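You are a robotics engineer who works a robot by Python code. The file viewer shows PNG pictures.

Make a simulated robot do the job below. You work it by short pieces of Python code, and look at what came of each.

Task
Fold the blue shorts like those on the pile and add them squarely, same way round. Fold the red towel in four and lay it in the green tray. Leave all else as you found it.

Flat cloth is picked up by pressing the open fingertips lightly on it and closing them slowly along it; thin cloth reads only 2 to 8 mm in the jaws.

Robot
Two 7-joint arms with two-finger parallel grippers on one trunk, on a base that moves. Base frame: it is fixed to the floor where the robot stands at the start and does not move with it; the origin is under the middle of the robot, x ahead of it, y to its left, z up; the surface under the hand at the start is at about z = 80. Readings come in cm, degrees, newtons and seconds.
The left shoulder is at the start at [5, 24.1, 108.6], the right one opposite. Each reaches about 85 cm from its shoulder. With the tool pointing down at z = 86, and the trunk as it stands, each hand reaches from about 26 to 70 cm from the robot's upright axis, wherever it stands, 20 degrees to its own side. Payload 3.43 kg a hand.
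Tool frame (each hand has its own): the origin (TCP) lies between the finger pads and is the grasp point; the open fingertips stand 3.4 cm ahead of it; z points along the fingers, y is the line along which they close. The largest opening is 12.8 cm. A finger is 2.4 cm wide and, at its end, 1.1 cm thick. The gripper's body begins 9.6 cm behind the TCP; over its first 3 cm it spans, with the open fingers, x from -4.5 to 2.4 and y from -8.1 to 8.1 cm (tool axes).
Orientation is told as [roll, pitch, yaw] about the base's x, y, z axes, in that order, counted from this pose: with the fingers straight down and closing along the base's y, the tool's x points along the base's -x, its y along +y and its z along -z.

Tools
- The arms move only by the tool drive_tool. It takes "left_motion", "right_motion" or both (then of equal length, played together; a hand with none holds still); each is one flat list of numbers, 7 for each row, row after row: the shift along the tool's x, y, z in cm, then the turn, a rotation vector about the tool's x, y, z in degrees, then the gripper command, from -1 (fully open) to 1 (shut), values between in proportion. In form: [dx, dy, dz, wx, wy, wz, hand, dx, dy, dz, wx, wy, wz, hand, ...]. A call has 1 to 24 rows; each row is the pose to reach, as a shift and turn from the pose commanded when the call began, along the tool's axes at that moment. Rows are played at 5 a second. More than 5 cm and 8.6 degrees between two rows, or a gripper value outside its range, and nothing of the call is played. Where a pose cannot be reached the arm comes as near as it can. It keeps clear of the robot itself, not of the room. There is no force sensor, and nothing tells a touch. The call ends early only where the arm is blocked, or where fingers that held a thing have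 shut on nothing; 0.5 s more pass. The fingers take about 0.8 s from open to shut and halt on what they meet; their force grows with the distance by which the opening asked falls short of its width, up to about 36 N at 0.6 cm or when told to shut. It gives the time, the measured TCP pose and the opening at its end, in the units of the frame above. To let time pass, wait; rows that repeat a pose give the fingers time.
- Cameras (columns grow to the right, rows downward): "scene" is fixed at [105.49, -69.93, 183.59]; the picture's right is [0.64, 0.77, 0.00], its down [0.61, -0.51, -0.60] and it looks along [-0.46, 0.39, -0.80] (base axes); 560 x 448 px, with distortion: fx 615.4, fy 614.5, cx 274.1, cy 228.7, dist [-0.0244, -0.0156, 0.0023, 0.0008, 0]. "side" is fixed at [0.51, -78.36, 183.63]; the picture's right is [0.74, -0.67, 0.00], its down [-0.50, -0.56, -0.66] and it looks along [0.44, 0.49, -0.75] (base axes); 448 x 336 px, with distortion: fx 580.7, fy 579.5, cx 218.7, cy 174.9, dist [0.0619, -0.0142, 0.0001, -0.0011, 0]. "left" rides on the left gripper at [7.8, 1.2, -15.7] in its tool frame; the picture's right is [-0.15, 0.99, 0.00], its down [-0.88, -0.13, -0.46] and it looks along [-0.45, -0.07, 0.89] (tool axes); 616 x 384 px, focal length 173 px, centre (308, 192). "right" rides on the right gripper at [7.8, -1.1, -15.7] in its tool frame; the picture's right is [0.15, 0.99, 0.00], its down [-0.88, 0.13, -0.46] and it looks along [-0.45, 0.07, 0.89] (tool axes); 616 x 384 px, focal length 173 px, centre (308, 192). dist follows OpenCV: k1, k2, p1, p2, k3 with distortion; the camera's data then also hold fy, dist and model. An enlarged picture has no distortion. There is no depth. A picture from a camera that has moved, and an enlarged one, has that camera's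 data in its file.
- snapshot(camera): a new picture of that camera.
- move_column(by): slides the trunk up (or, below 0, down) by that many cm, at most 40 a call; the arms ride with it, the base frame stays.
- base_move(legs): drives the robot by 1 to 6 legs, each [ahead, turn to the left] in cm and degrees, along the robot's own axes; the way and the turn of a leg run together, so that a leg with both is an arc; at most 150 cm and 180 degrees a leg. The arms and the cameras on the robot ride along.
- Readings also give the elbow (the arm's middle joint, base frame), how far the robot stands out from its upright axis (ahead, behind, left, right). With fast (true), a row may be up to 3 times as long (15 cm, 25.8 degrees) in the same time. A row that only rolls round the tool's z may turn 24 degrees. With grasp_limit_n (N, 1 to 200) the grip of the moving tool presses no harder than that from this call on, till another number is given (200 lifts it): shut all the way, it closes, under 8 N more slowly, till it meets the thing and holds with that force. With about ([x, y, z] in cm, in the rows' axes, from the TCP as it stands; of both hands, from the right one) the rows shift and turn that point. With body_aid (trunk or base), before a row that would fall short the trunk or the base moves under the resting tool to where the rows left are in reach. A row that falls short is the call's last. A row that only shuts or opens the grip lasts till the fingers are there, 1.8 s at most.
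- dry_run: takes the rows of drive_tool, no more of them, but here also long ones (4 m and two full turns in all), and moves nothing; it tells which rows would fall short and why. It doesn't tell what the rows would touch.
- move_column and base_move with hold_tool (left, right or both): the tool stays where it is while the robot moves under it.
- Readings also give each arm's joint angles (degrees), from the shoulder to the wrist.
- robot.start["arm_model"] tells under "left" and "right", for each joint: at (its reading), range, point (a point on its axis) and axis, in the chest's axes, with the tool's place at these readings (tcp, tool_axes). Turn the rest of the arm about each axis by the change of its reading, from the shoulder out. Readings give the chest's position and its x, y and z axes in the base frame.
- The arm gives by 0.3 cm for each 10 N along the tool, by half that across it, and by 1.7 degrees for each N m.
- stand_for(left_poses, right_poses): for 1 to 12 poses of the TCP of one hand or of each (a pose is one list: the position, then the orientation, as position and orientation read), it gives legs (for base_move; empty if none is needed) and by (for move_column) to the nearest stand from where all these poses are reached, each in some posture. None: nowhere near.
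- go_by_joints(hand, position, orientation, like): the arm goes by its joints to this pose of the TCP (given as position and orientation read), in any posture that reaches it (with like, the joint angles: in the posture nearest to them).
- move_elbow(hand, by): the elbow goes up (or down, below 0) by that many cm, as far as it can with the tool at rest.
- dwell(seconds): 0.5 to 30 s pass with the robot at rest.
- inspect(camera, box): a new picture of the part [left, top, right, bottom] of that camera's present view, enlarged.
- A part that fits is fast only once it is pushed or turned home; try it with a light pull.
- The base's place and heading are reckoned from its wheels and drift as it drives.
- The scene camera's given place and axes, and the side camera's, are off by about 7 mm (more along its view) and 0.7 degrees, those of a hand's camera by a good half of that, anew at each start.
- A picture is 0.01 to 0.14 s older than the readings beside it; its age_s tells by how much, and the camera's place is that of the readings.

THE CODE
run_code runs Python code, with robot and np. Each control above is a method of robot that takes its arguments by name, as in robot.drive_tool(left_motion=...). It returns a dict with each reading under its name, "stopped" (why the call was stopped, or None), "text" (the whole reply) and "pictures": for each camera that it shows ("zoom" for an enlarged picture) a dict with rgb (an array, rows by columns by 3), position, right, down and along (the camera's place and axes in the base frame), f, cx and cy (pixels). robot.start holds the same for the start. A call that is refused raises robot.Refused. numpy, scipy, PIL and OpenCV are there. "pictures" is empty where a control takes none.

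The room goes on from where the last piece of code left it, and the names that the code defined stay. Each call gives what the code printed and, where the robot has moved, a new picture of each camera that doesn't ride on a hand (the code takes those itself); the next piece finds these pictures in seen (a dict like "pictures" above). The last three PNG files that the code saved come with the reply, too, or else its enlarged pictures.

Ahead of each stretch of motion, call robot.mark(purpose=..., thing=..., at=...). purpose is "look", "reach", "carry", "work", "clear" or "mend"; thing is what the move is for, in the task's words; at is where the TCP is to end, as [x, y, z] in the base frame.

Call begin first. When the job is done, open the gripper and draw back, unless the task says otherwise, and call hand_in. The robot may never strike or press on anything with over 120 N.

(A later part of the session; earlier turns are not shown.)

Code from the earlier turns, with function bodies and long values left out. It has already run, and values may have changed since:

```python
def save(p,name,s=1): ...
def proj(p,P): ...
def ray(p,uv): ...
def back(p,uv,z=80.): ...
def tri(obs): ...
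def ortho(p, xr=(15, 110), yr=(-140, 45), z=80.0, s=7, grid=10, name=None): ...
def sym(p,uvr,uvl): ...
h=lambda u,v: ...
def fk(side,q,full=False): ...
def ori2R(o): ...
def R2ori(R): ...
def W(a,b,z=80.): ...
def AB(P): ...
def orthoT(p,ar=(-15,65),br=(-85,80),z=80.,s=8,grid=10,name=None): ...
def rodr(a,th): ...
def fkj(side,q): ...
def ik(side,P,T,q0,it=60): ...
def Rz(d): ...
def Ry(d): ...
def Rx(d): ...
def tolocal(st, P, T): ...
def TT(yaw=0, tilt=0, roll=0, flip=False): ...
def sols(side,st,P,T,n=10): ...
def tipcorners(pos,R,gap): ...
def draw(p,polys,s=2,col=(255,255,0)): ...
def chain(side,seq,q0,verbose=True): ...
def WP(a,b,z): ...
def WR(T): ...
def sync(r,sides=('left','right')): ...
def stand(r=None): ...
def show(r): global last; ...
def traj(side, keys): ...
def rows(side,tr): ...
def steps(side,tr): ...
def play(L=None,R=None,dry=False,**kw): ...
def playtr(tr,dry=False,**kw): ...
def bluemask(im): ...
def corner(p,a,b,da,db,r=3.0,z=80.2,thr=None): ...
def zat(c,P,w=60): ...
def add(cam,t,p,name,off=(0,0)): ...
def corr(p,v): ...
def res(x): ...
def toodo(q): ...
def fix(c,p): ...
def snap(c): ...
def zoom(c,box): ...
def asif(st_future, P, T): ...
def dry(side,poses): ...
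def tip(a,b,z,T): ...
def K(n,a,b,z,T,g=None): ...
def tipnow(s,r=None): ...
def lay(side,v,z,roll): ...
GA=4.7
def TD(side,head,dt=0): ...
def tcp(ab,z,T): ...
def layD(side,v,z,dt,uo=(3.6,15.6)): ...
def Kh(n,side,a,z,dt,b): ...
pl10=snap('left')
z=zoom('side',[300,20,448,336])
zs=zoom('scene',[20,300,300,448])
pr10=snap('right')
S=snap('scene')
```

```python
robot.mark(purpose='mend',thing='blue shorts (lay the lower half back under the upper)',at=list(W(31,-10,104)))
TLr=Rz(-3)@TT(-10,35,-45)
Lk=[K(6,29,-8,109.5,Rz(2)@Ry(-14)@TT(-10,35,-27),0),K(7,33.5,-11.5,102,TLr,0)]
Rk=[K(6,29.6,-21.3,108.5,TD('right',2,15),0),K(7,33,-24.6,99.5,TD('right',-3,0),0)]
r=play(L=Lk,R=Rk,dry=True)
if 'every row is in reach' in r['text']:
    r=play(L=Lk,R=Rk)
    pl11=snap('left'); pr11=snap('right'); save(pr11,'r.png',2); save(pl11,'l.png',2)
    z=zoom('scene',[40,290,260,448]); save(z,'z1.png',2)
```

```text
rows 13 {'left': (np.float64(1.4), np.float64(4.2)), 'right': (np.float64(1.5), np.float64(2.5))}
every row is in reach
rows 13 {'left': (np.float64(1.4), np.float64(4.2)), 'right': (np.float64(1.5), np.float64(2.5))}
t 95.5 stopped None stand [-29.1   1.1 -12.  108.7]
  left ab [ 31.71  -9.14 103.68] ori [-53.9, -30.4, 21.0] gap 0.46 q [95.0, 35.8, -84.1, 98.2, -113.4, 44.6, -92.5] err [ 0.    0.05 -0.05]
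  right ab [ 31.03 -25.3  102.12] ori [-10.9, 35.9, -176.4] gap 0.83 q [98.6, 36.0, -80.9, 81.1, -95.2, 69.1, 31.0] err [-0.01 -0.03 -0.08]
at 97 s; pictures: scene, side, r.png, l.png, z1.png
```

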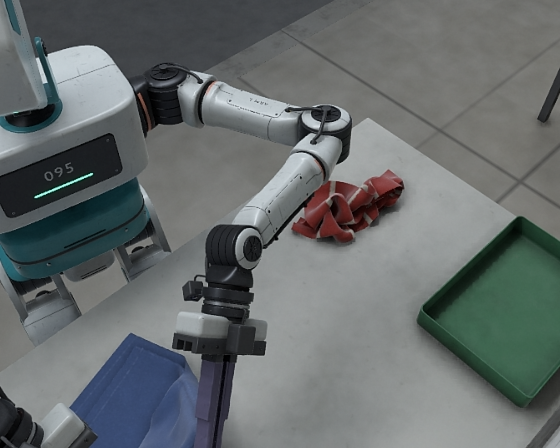

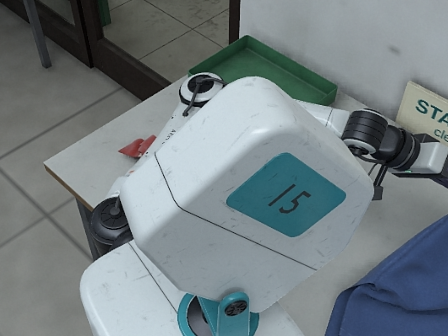

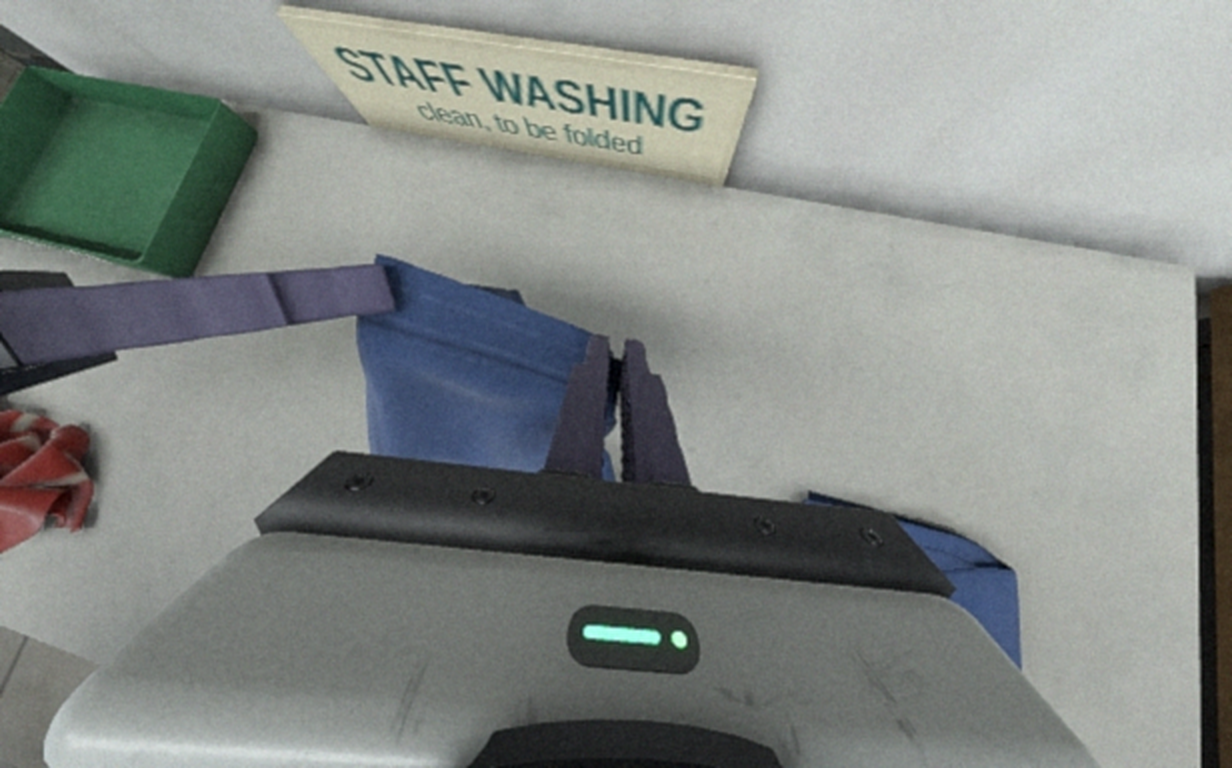

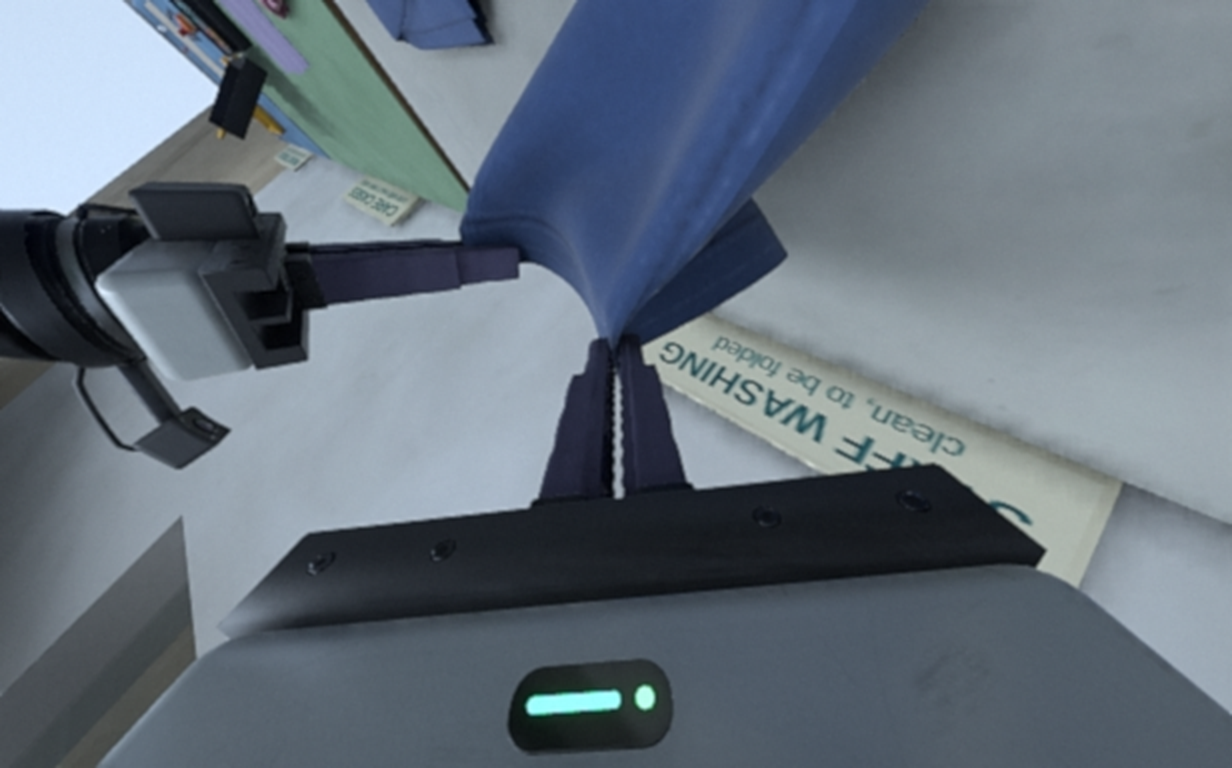

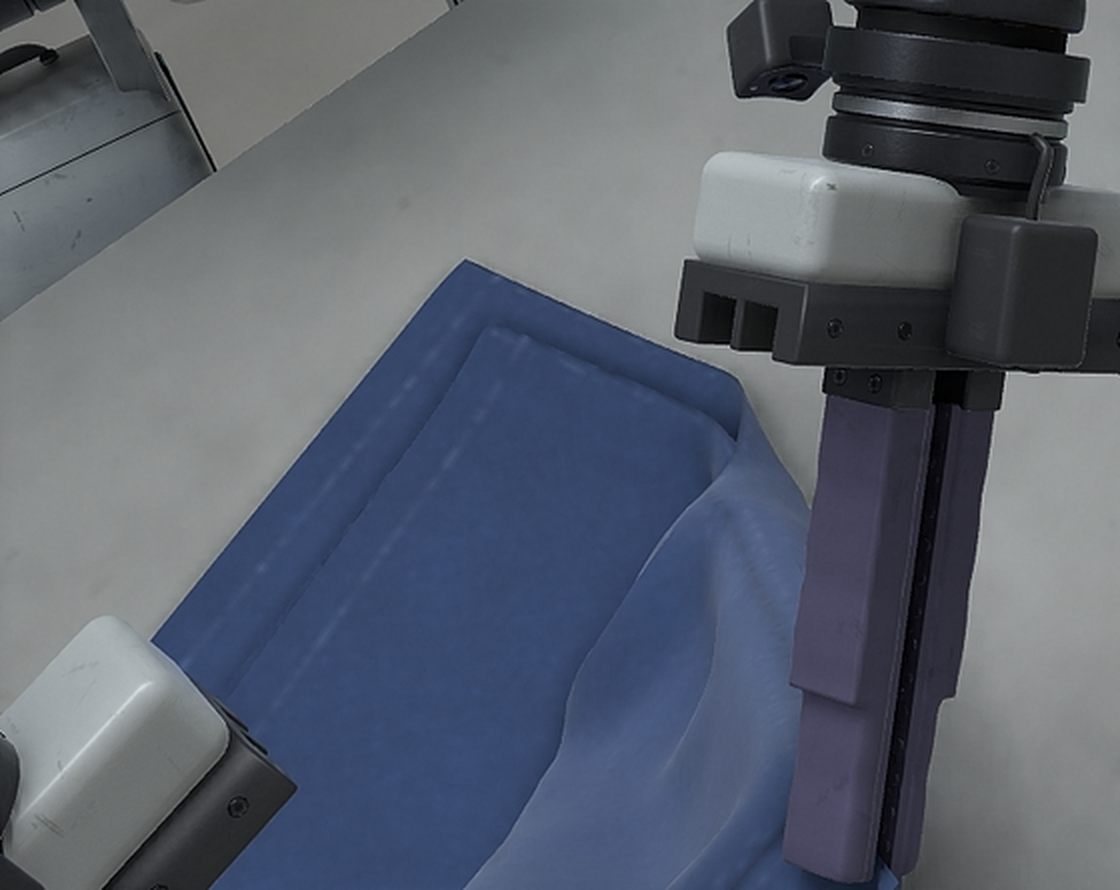

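```python
X,e=tri([(pl11,(787/2,256/2)),(pr11,(519/2,291/2))]); print(AB(X).round(1),e)
print(tipnow('left'),tipnow('right'))
z=zoom('left',[290,70,430,190]); save(z,'z1.png',1.6)
z=zoom('side',[320,180,448,336]); save(z,'z2.png',2)
z=zoom('left',[60,0,230,120]); save(z,'z3.png',1.6)
```

```text
[ 41.3 -10.4  84.8] [array([-0.4, -2.2]), array([-0.8, -1.5])]
[ 33.52 -11.44 101.95] [ 32.98 -24.64  99.42]
at 97 s; pictures: z1.png, z2.png, z3.png
```

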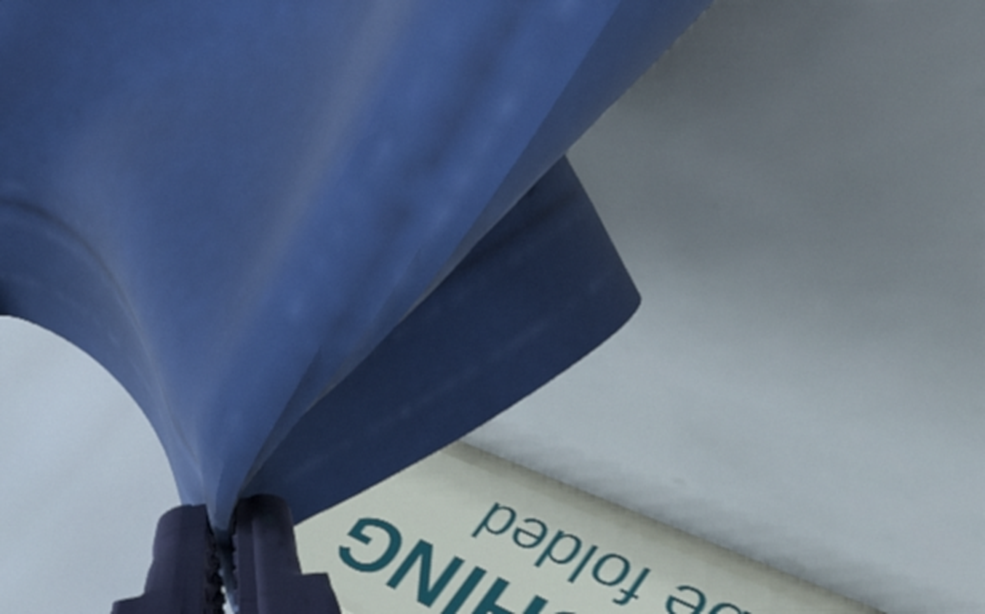

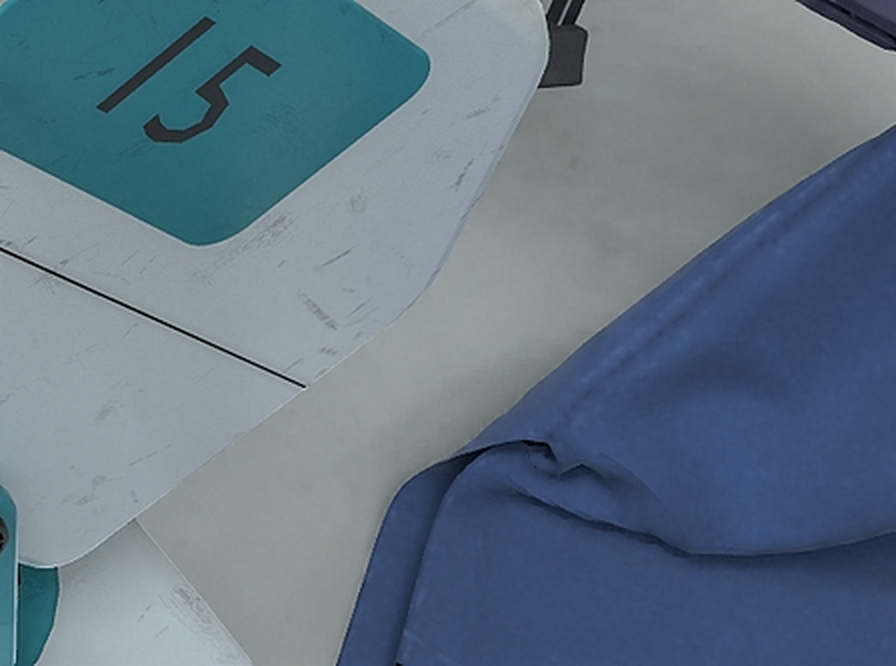

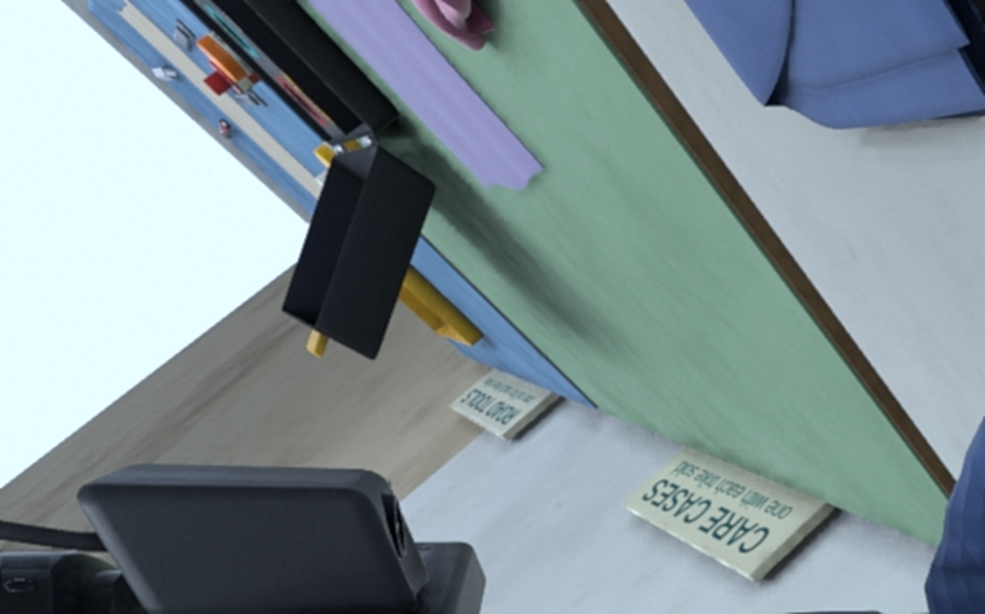

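```python
robot.mark(purpose='mend',thing='blue shorts (lay the lower half back under the upper)',at=list(W(39,14,85)))
Lk=[K(3,34.2,-9.3,99.8,Rz(2)@TLr,0),K(5,35.5,-3.5,95,Rz(8)@TLr,0)]
Rk=[K(3,34.3,-22.4,97.3,TD('right',0,0),0),K(5,37,-16.4,92.8,TD('right',6,0),0)]
r=play(L=Lk,R=Rk)
r=robot.base_move(legs=[[0,8.0]]); sync(r); show(r); print(tipnow('left'),tipnow('right'))
pl11=snap('left'); pr11=snap('right'); save(pr11,'r.png',2); save(pl11,'l.png',2)
z=zoom('scene',[120,290,400,448]); save(z,'z1.png',2)
```

```text
rows 8 {'left': (np.float64(1.7), np.float64(1.2)), 'right': (np.float64(1.8), np.float64(1.2))}
t 98.9 stopped None stand [-29.1   1.1 -12.  108.4]
  left ab [33.43 -1.45 96.73] ori [-53.8, -30.3, 28.6] gap 0.46 q [88.5, 46.8, -87.5, 105.5, -126.2, 40.8, -83.3] err [0.03 0.02 0.  ]
  right ab [ 35.15 -17.36  95.48] ori [-10.9, 36.1, -167.2] gap 0.83 q [92.8, 23.7, -83.7, 70.2, -95.0, 60.7, 22.6] err [-0.02  0.   -0.02]
t 100.2 stopped None stand [-29.2   1.9  -3.9 108.4]
  left ab [33.22  7.24 96.67] ori [-53.8, -30.3, 36.6] gap 0.46 q [88.4, 46.8, -87.4, 105.5, -126.3, 40.8, -83.2] err [0. 0. 0.]
  right ab [37.14 -8.25 95.45] ori [-11.0, 36.1, -159.3] gap 0.83 q [92.8, 23.7, -83.7, 70.3, -95.0, 60.6, 22.6] err [0. 0. 0.]
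[35.59  5.52 94.94] [38.82 -7.03 92.75]
at 100 s; pictures: scene, side, r.png, l.png, z1.png
```

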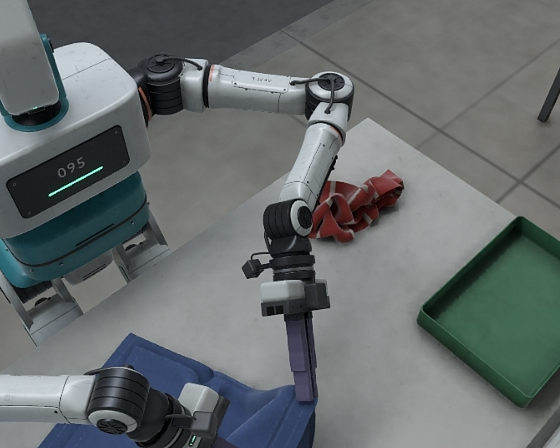

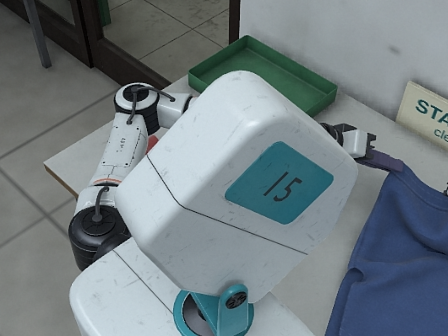

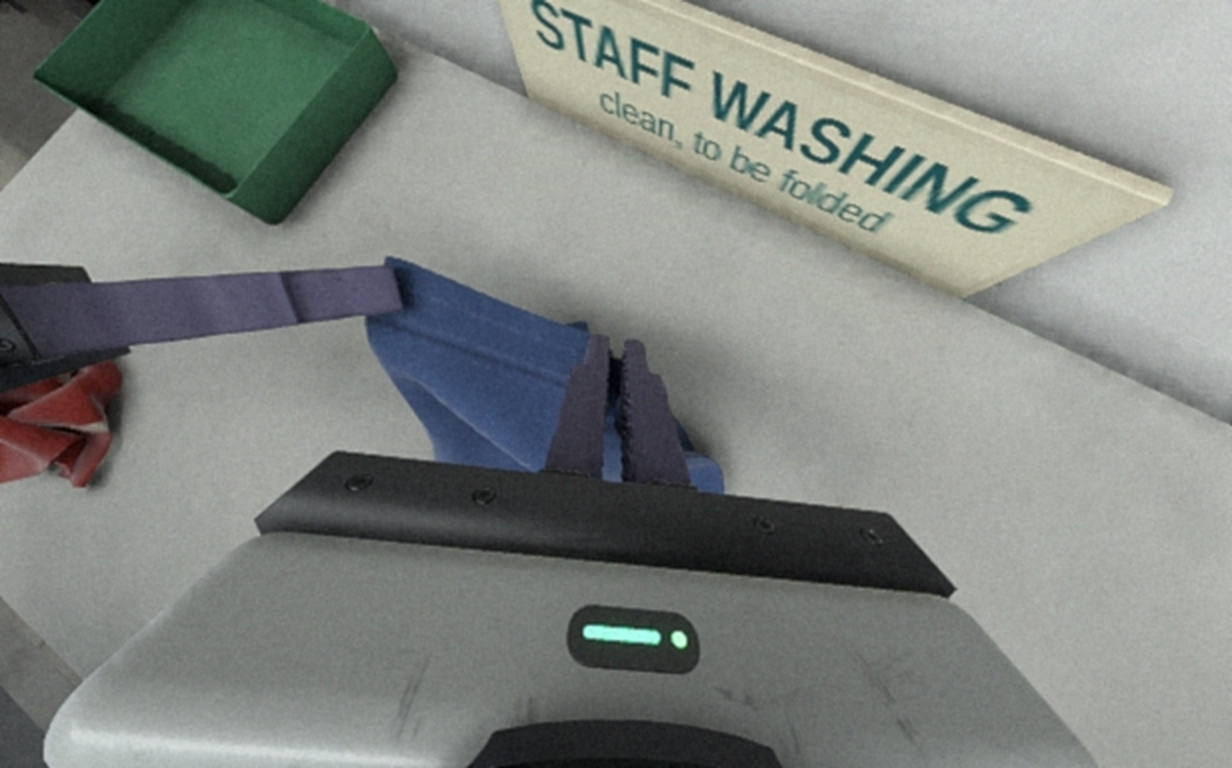

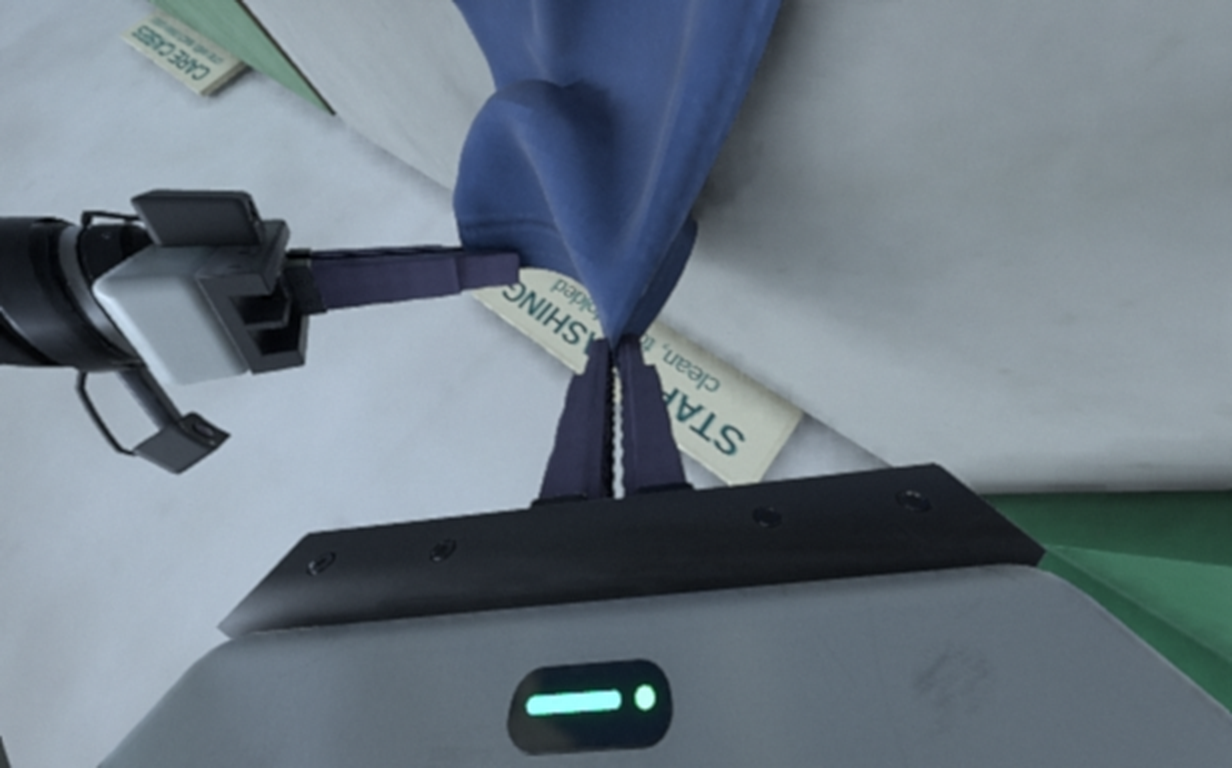

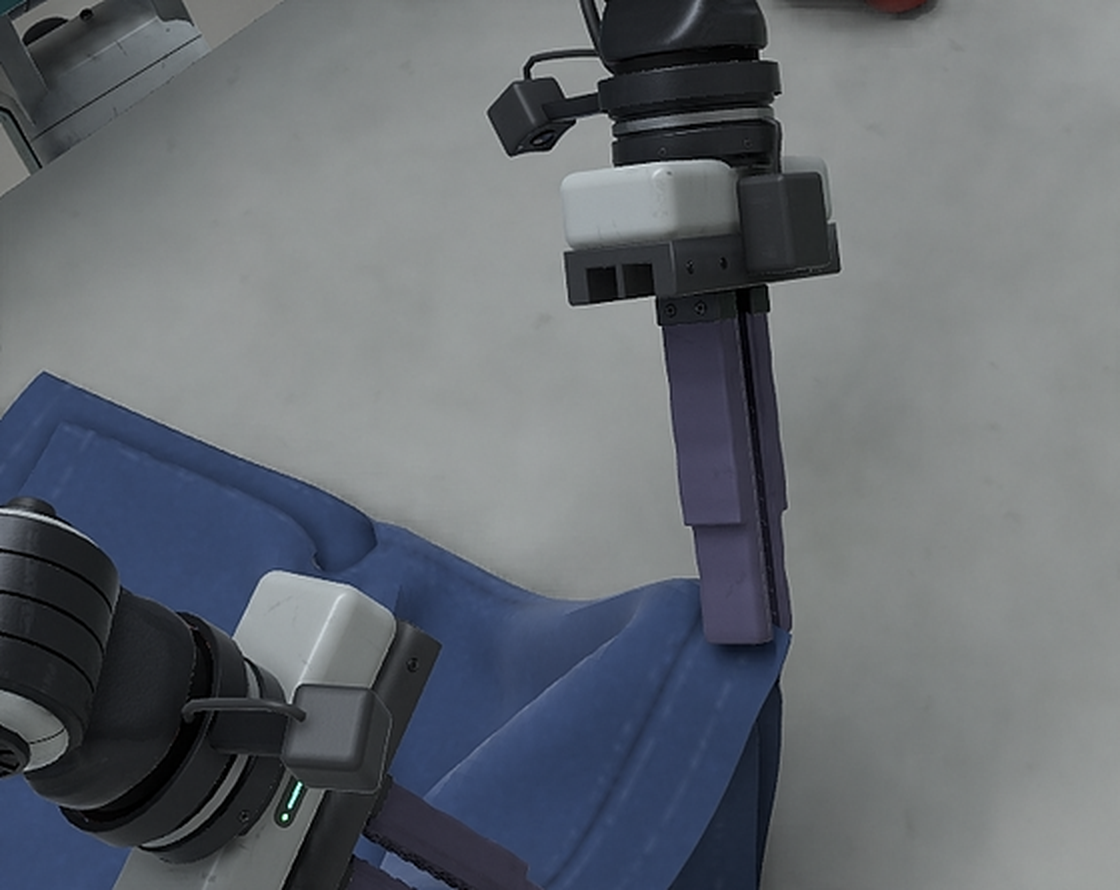

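```python
print(AB(back(pr11,(585/2,322/2),80.7)))
HD=18
TLe=Rz(HD)@TT(-10,35,-28)
Lk=[K(5,38.5,10,89.5,Rz(16)@TT(-10,35,-38),0),K(6,41.4,12.8,82.4,TLe,0)]
Rk=[K(5,42.8,-2.5,88.5,TD('right',16,4),0),K(6,46.3,0.4,82.6,TD('right',HD,8),0)]
r=play(L=Lk,R=Rk,dry=True)
if 'every row is in reach' in r['text']:
    r=play(L=Lk,R=Rk)
    pl12=snap('left'); pr12=snap('right'); save(pl12,'l.png',2)
    z=zoom('right',[180,110,420,260]); save(z,'z2.png',1.8)
    z=zoom('scene',[120,290,400,448]); save(z,'z1.png',2)
```

```text
[42.27785003 -0.24490842 80.7       ]
rows 11 {'left': (np.float64(1.5), np.float64(1.7)), 'right': (np.float64(1.6), np.float64(0.9))}
every row is in reach
rows 11 {'left': (np.float64(1.5), np.float64(1.7)), 'right': (np.float64(1.6), np.float64(0.9))}
t 103.1 stopped None stand [-29.2   1.9  -3.8 108.4]
  left ab [39.02 13.72 84.67] ori [-34.5, -35.0, 31.1] gap 0.46 q [83.5, 40.6, -94.6, 88.0, -127.5, 42.4, -94.5] err [-0.05 -0.02 -0.03]
  right ab [44.3  -0.94 85.03] ori [-10.2, 43.9, -154.8] gap 0.83 q [80.7, 4.4, -83.0, 40.7, -96.1, 42.3, 3.8] err [-0.08  0.09  0.03]
at 103 s; pictures: scene, side, l.png, z2.png, z1.png
```

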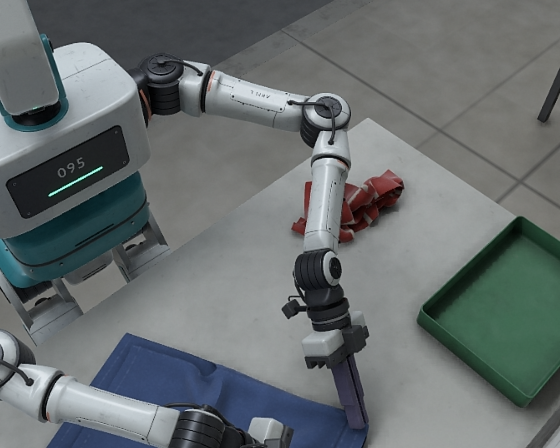

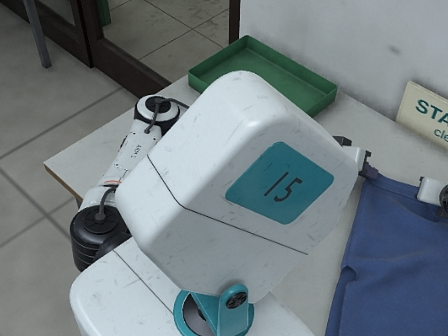

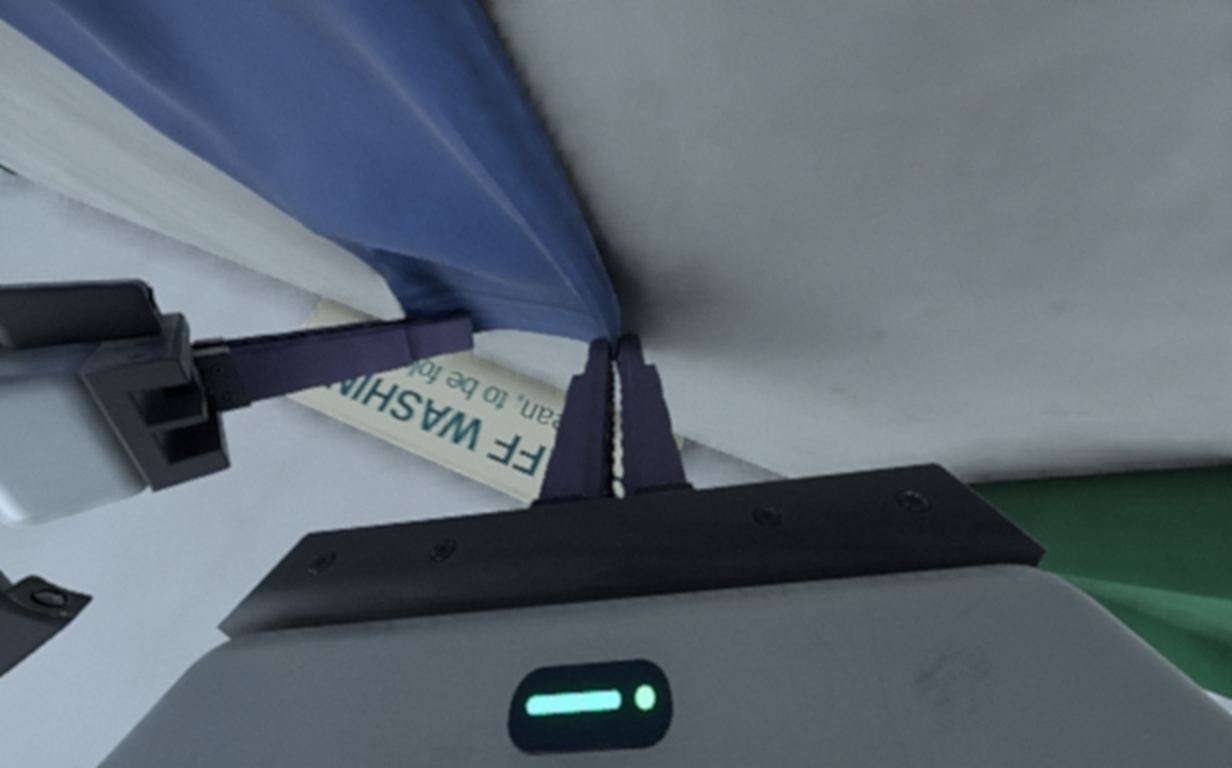

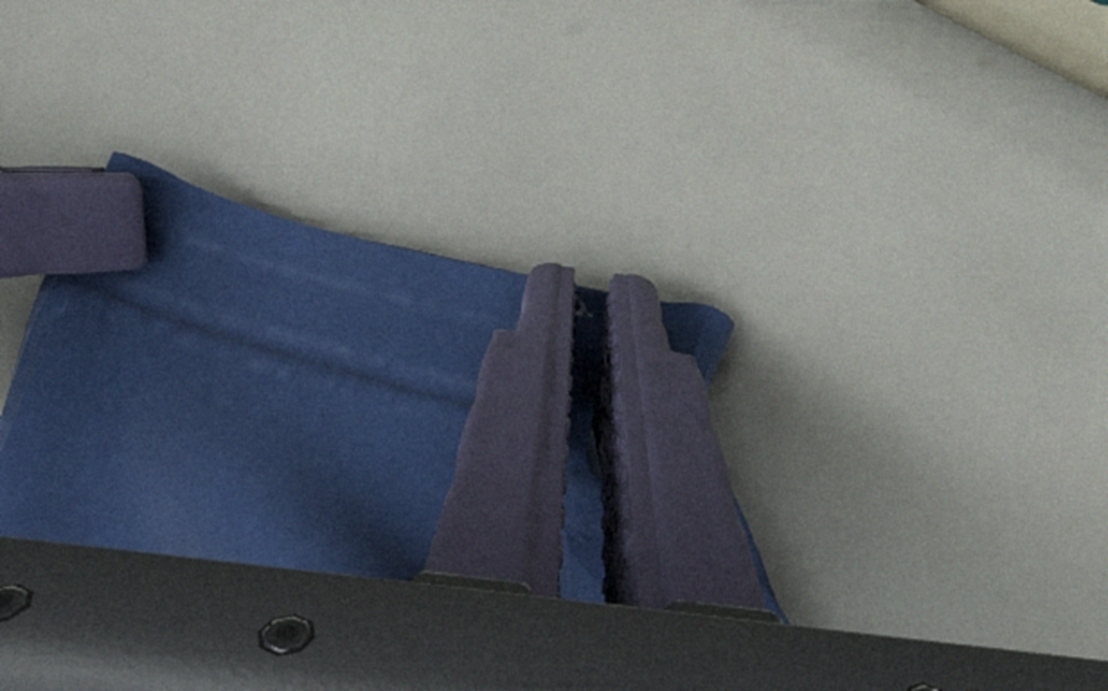

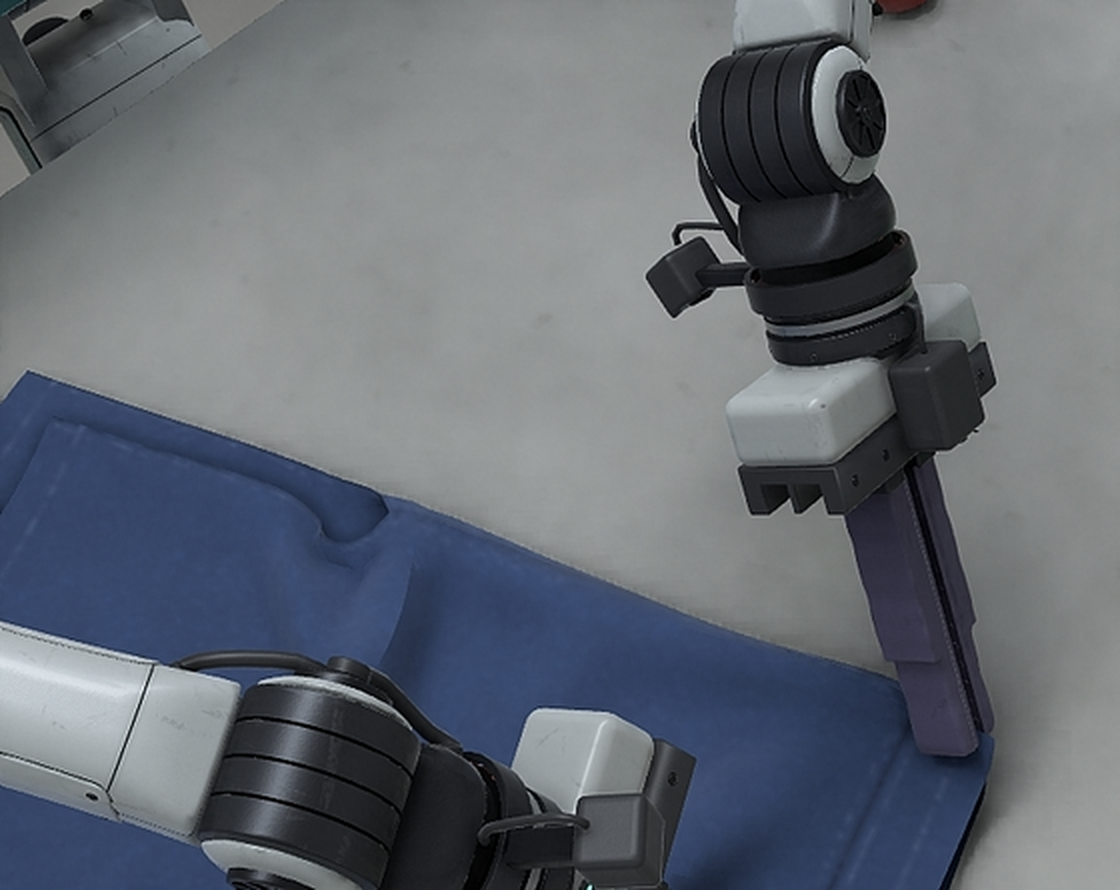

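```python
pB=AB(back(z if False else pr12,(0,0),80)) 
zr=zoom('right',[180,110,420,260])
for uv in[(735,323),(708,383),(690,303)]: print(AB(back(zr,np.array(uv)/1.8,80.8)).round(2))
print(tipnow('right'))
orthoT(zr,(38,53),(-8,16),80.8,40,1,'o1.png')
```

```text
[48.57 -2.44 80.8 ]
[46.68 -2.77 80.8 ]
[48.36 -1.1  80.8 ]
[46.22  0.49 82.62]
at 103 s; pictures: o1.png
```

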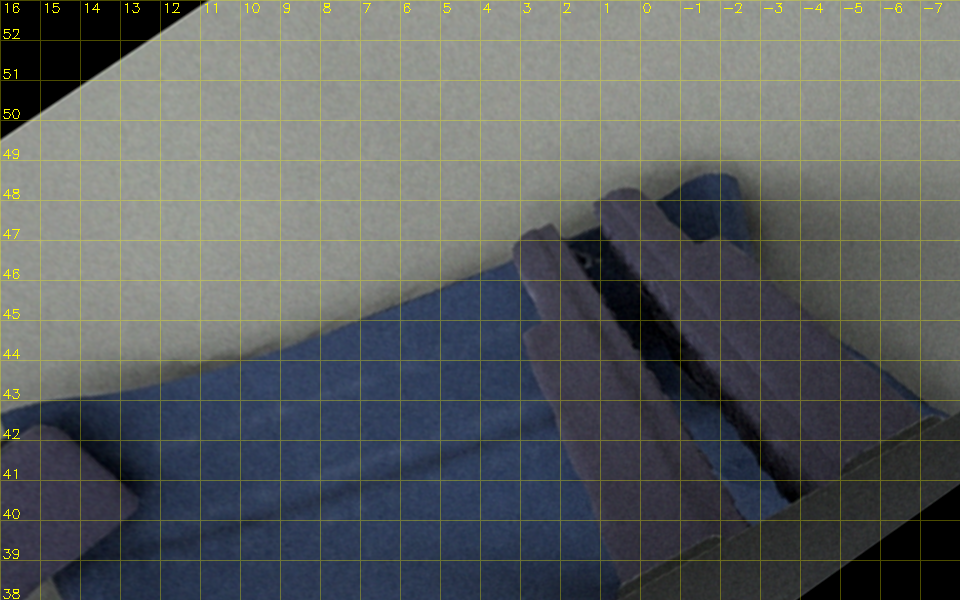

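```python
robot.mark(purpose='mend',thing='blue shorts (take both bands at the side)',at=list(W(44,-1,83.4)))
TR2=Rz(20)@TT(5,43,4,flip=True)
Rk=[K(2,46.3,0.4,82.2,TD('right',HD,8),0),K(4,46.3,0.1,82.4,TR2,4.9),K(2,46.3,0.03,82.4,TR2,4.9),K(4,46.3,0.03,80.9,TR2,4.9),K(1,46.3,0.03,80.9,TR2,4.9)]
r=play(R=Rk,dry=True)
if 'every row is in reach' in r['text']:
    r=play(R=Rk); print(tipnow('right'))
    z=zoom('right',[240,120,380,230]); save(z,'z2.png',1.8)
    z=zoom('left',[150,110,290,200]); save(z,'z1.png',1.8)
```

```text
rows 13 {'right': (np.float64(0.5), np.float64(1.4))}
every row is in reach
rows 13 {'right': (np.float64(0.5), np.float64(1.4))}
t 105.9 stopped None stand [-29.2   1.9  -3.8 108.4]
  left ab [39.   13.74 84.72] ori [-34.6, -35.0, 31.2] gap 0.46 q [83.5, 40.6, -94.6, 88.0, -127.6, 42.4, -94.4] err [-0.07 -0.    0.02]
  right ab [44.26 -1.05 83.76] ori [-5.5, 43.5, -155.8] gap 4.9 q [81.4, 3.6, -88.2, 43.0, -103.8, 41.2, 15.9] err [-0.01  0.06  0.39]
[46.31  0.1  81.31]
at 106 s; pictures: scene, side, z2.png, z1.png
```

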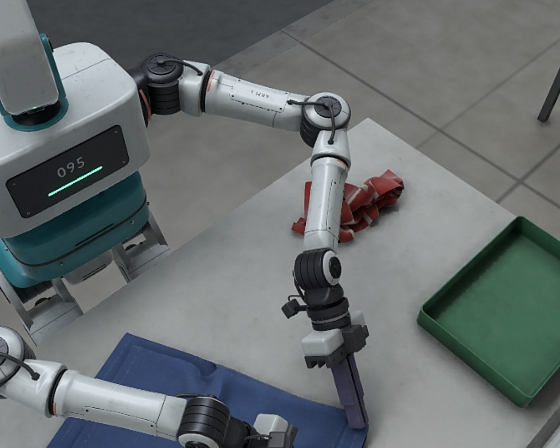

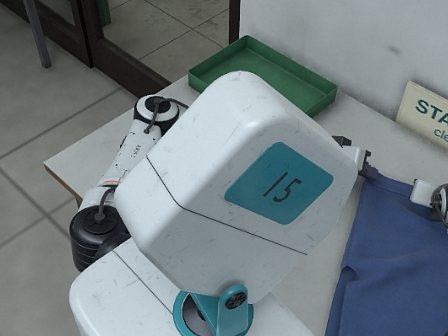

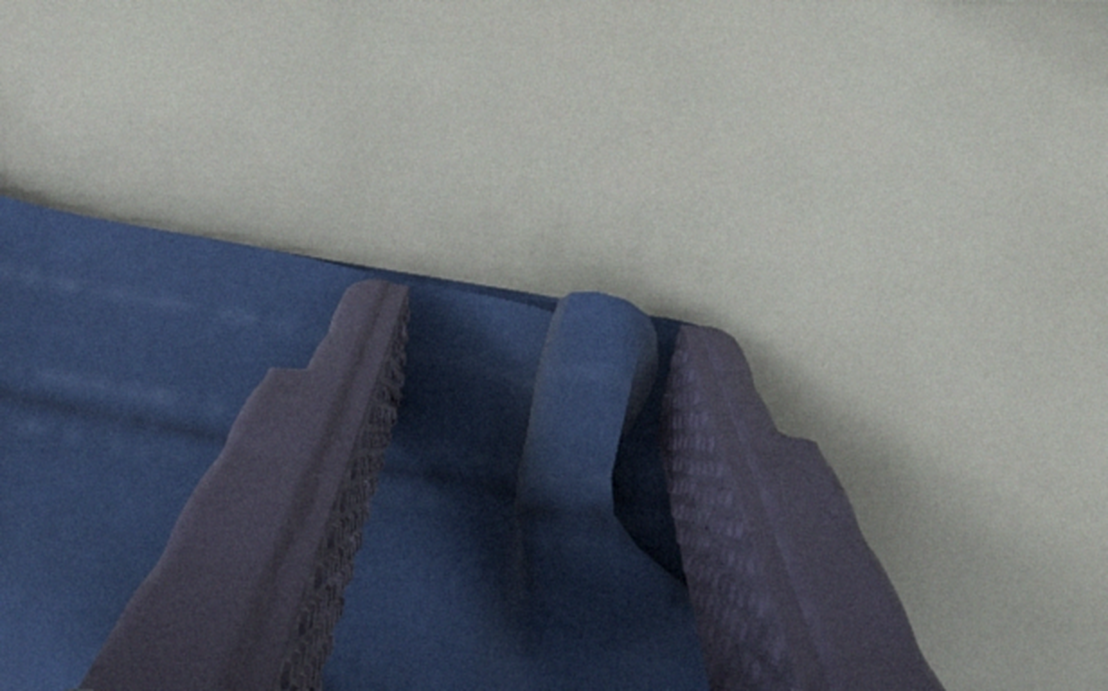

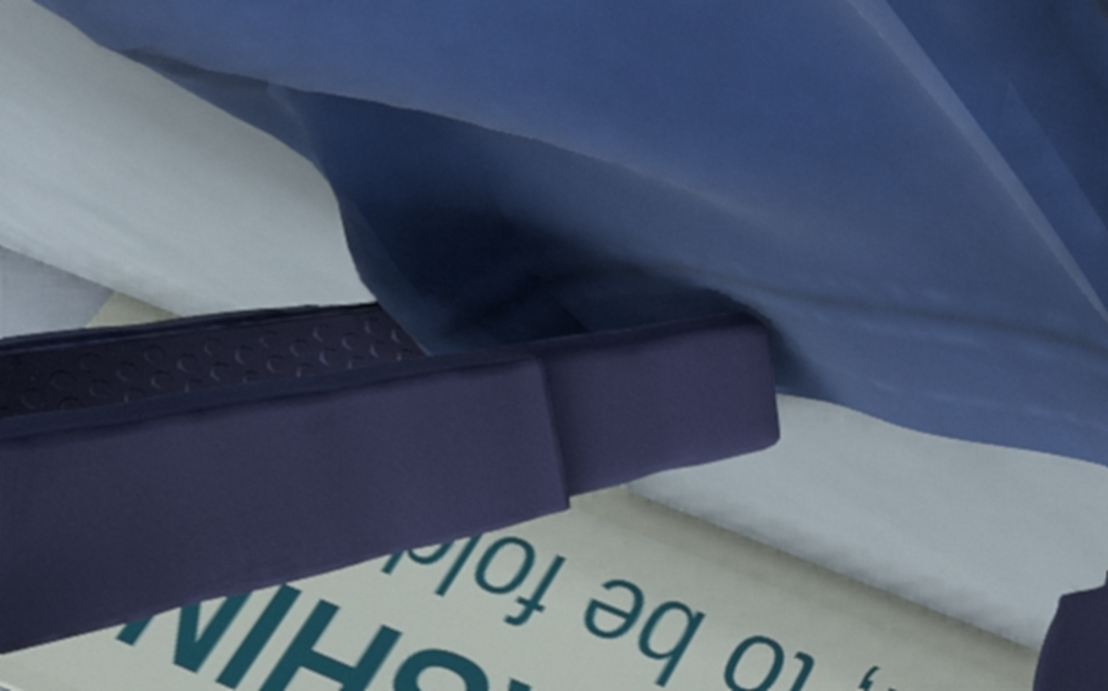

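```python
def TRr(ro): return Rz(20)@TT(5,43,ro,flip=True)
Rk=[K(2,46.3,0.03,80.95,TRr(2.8),4.9),K(5,46.03,0.75,80.97,TRr(4.2),3.0),K(4,45.85,1.25,81.0,TRr(6),1.6),K(1,45.8,1.4,81.05,TRr(6),0),K(3,45.8,1.45,81.15,TRr(6),0)]
r=play(R=Rk); print(tipnow('right'))
z=zoom('right',[240,120,380,230]); save(z,'z2.png',1.8)
z=zoom('left',[150,110,290,200]); save(z,'z1.png',1.8)
```

```text
rows 15 {'right': (np.float64(0.2), np.float64(0.6))}
t 108.9 stopped None stand [-29.2   1.9  -3.8 108.4]
  left ab [39.   13.74 84.72] ori [-34.5, -35.0, 31.2] gap 0.46 q [83.5, 40.6, -94.6, 88.0, -127.6, 42.4, -94.4] err [-0.07 -0.    0.02]
  right ab [43.85  0.2  83.98] ori [-7.8, 43.6, -157.2] gap 0.81 q [81.2, 3.0, -87.7, 43.3, -103.4, 41.1, 16.8] err [ 0.06 -0.03  0.38]
[45.88  1.42 81.54]
at 109 s; pictures: scene, side, z2.png, z1.png
```

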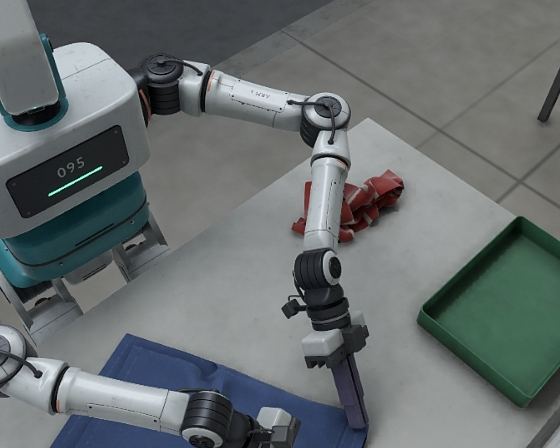

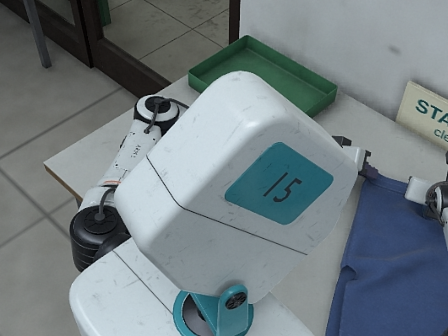

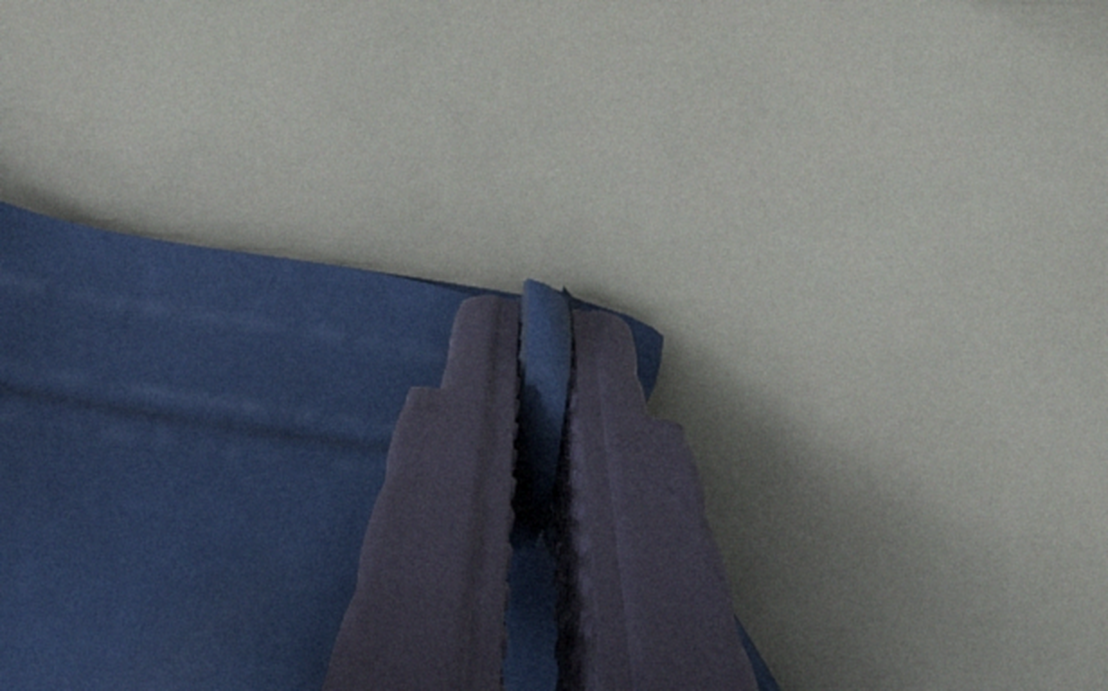

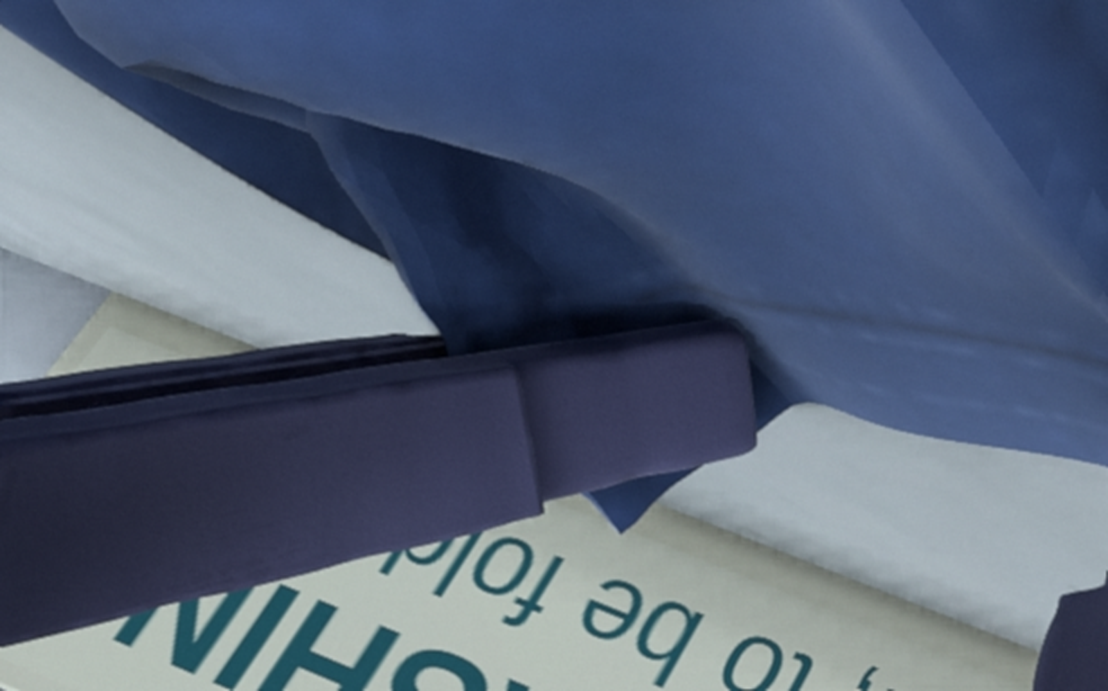

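```python
r=play(L=[K(5,40.8,12.5,86.5,TLe,0)],R=[K(5,45.1,1.0,86.5,TRr(6),0)]); print(tipnow('right'))
z=zoom('right',[240,120,380,230]); save(z,'z2.png',1.8)
z=zoom('left',[130,100,330,220]); save(z,'z1.png',1.8)
```

```text
rows 5 {'left': (np.float64(0.8), np.float64(0.0)), 'right': (np.float64(1.1), np.float64(0.0))}
t 110.3 stopped None stand [-29.2   1.9  -3.8 107.8]
  left ab [38.45 13.43 88.85] ori [-34.6, -35.0, 31.3] gap 0.46 q [90.2, 41.6, -95.8, 91.3, -122.3, 46.1, -94.9] err [-0.03 -0.01  0.05]
  right ab [43.07 -0.17 88.98] ori [-7.9, 43.1, -157.2] gap 0.76 q [86.6, 6.4, -86.6, 50.1, -102.7, 47.1, 20.2] err [-0.02  0.05  0.03]
[45.08  1.04 86.52]
at 110 s; pictures: scene, side, z2.png, z1.png
```

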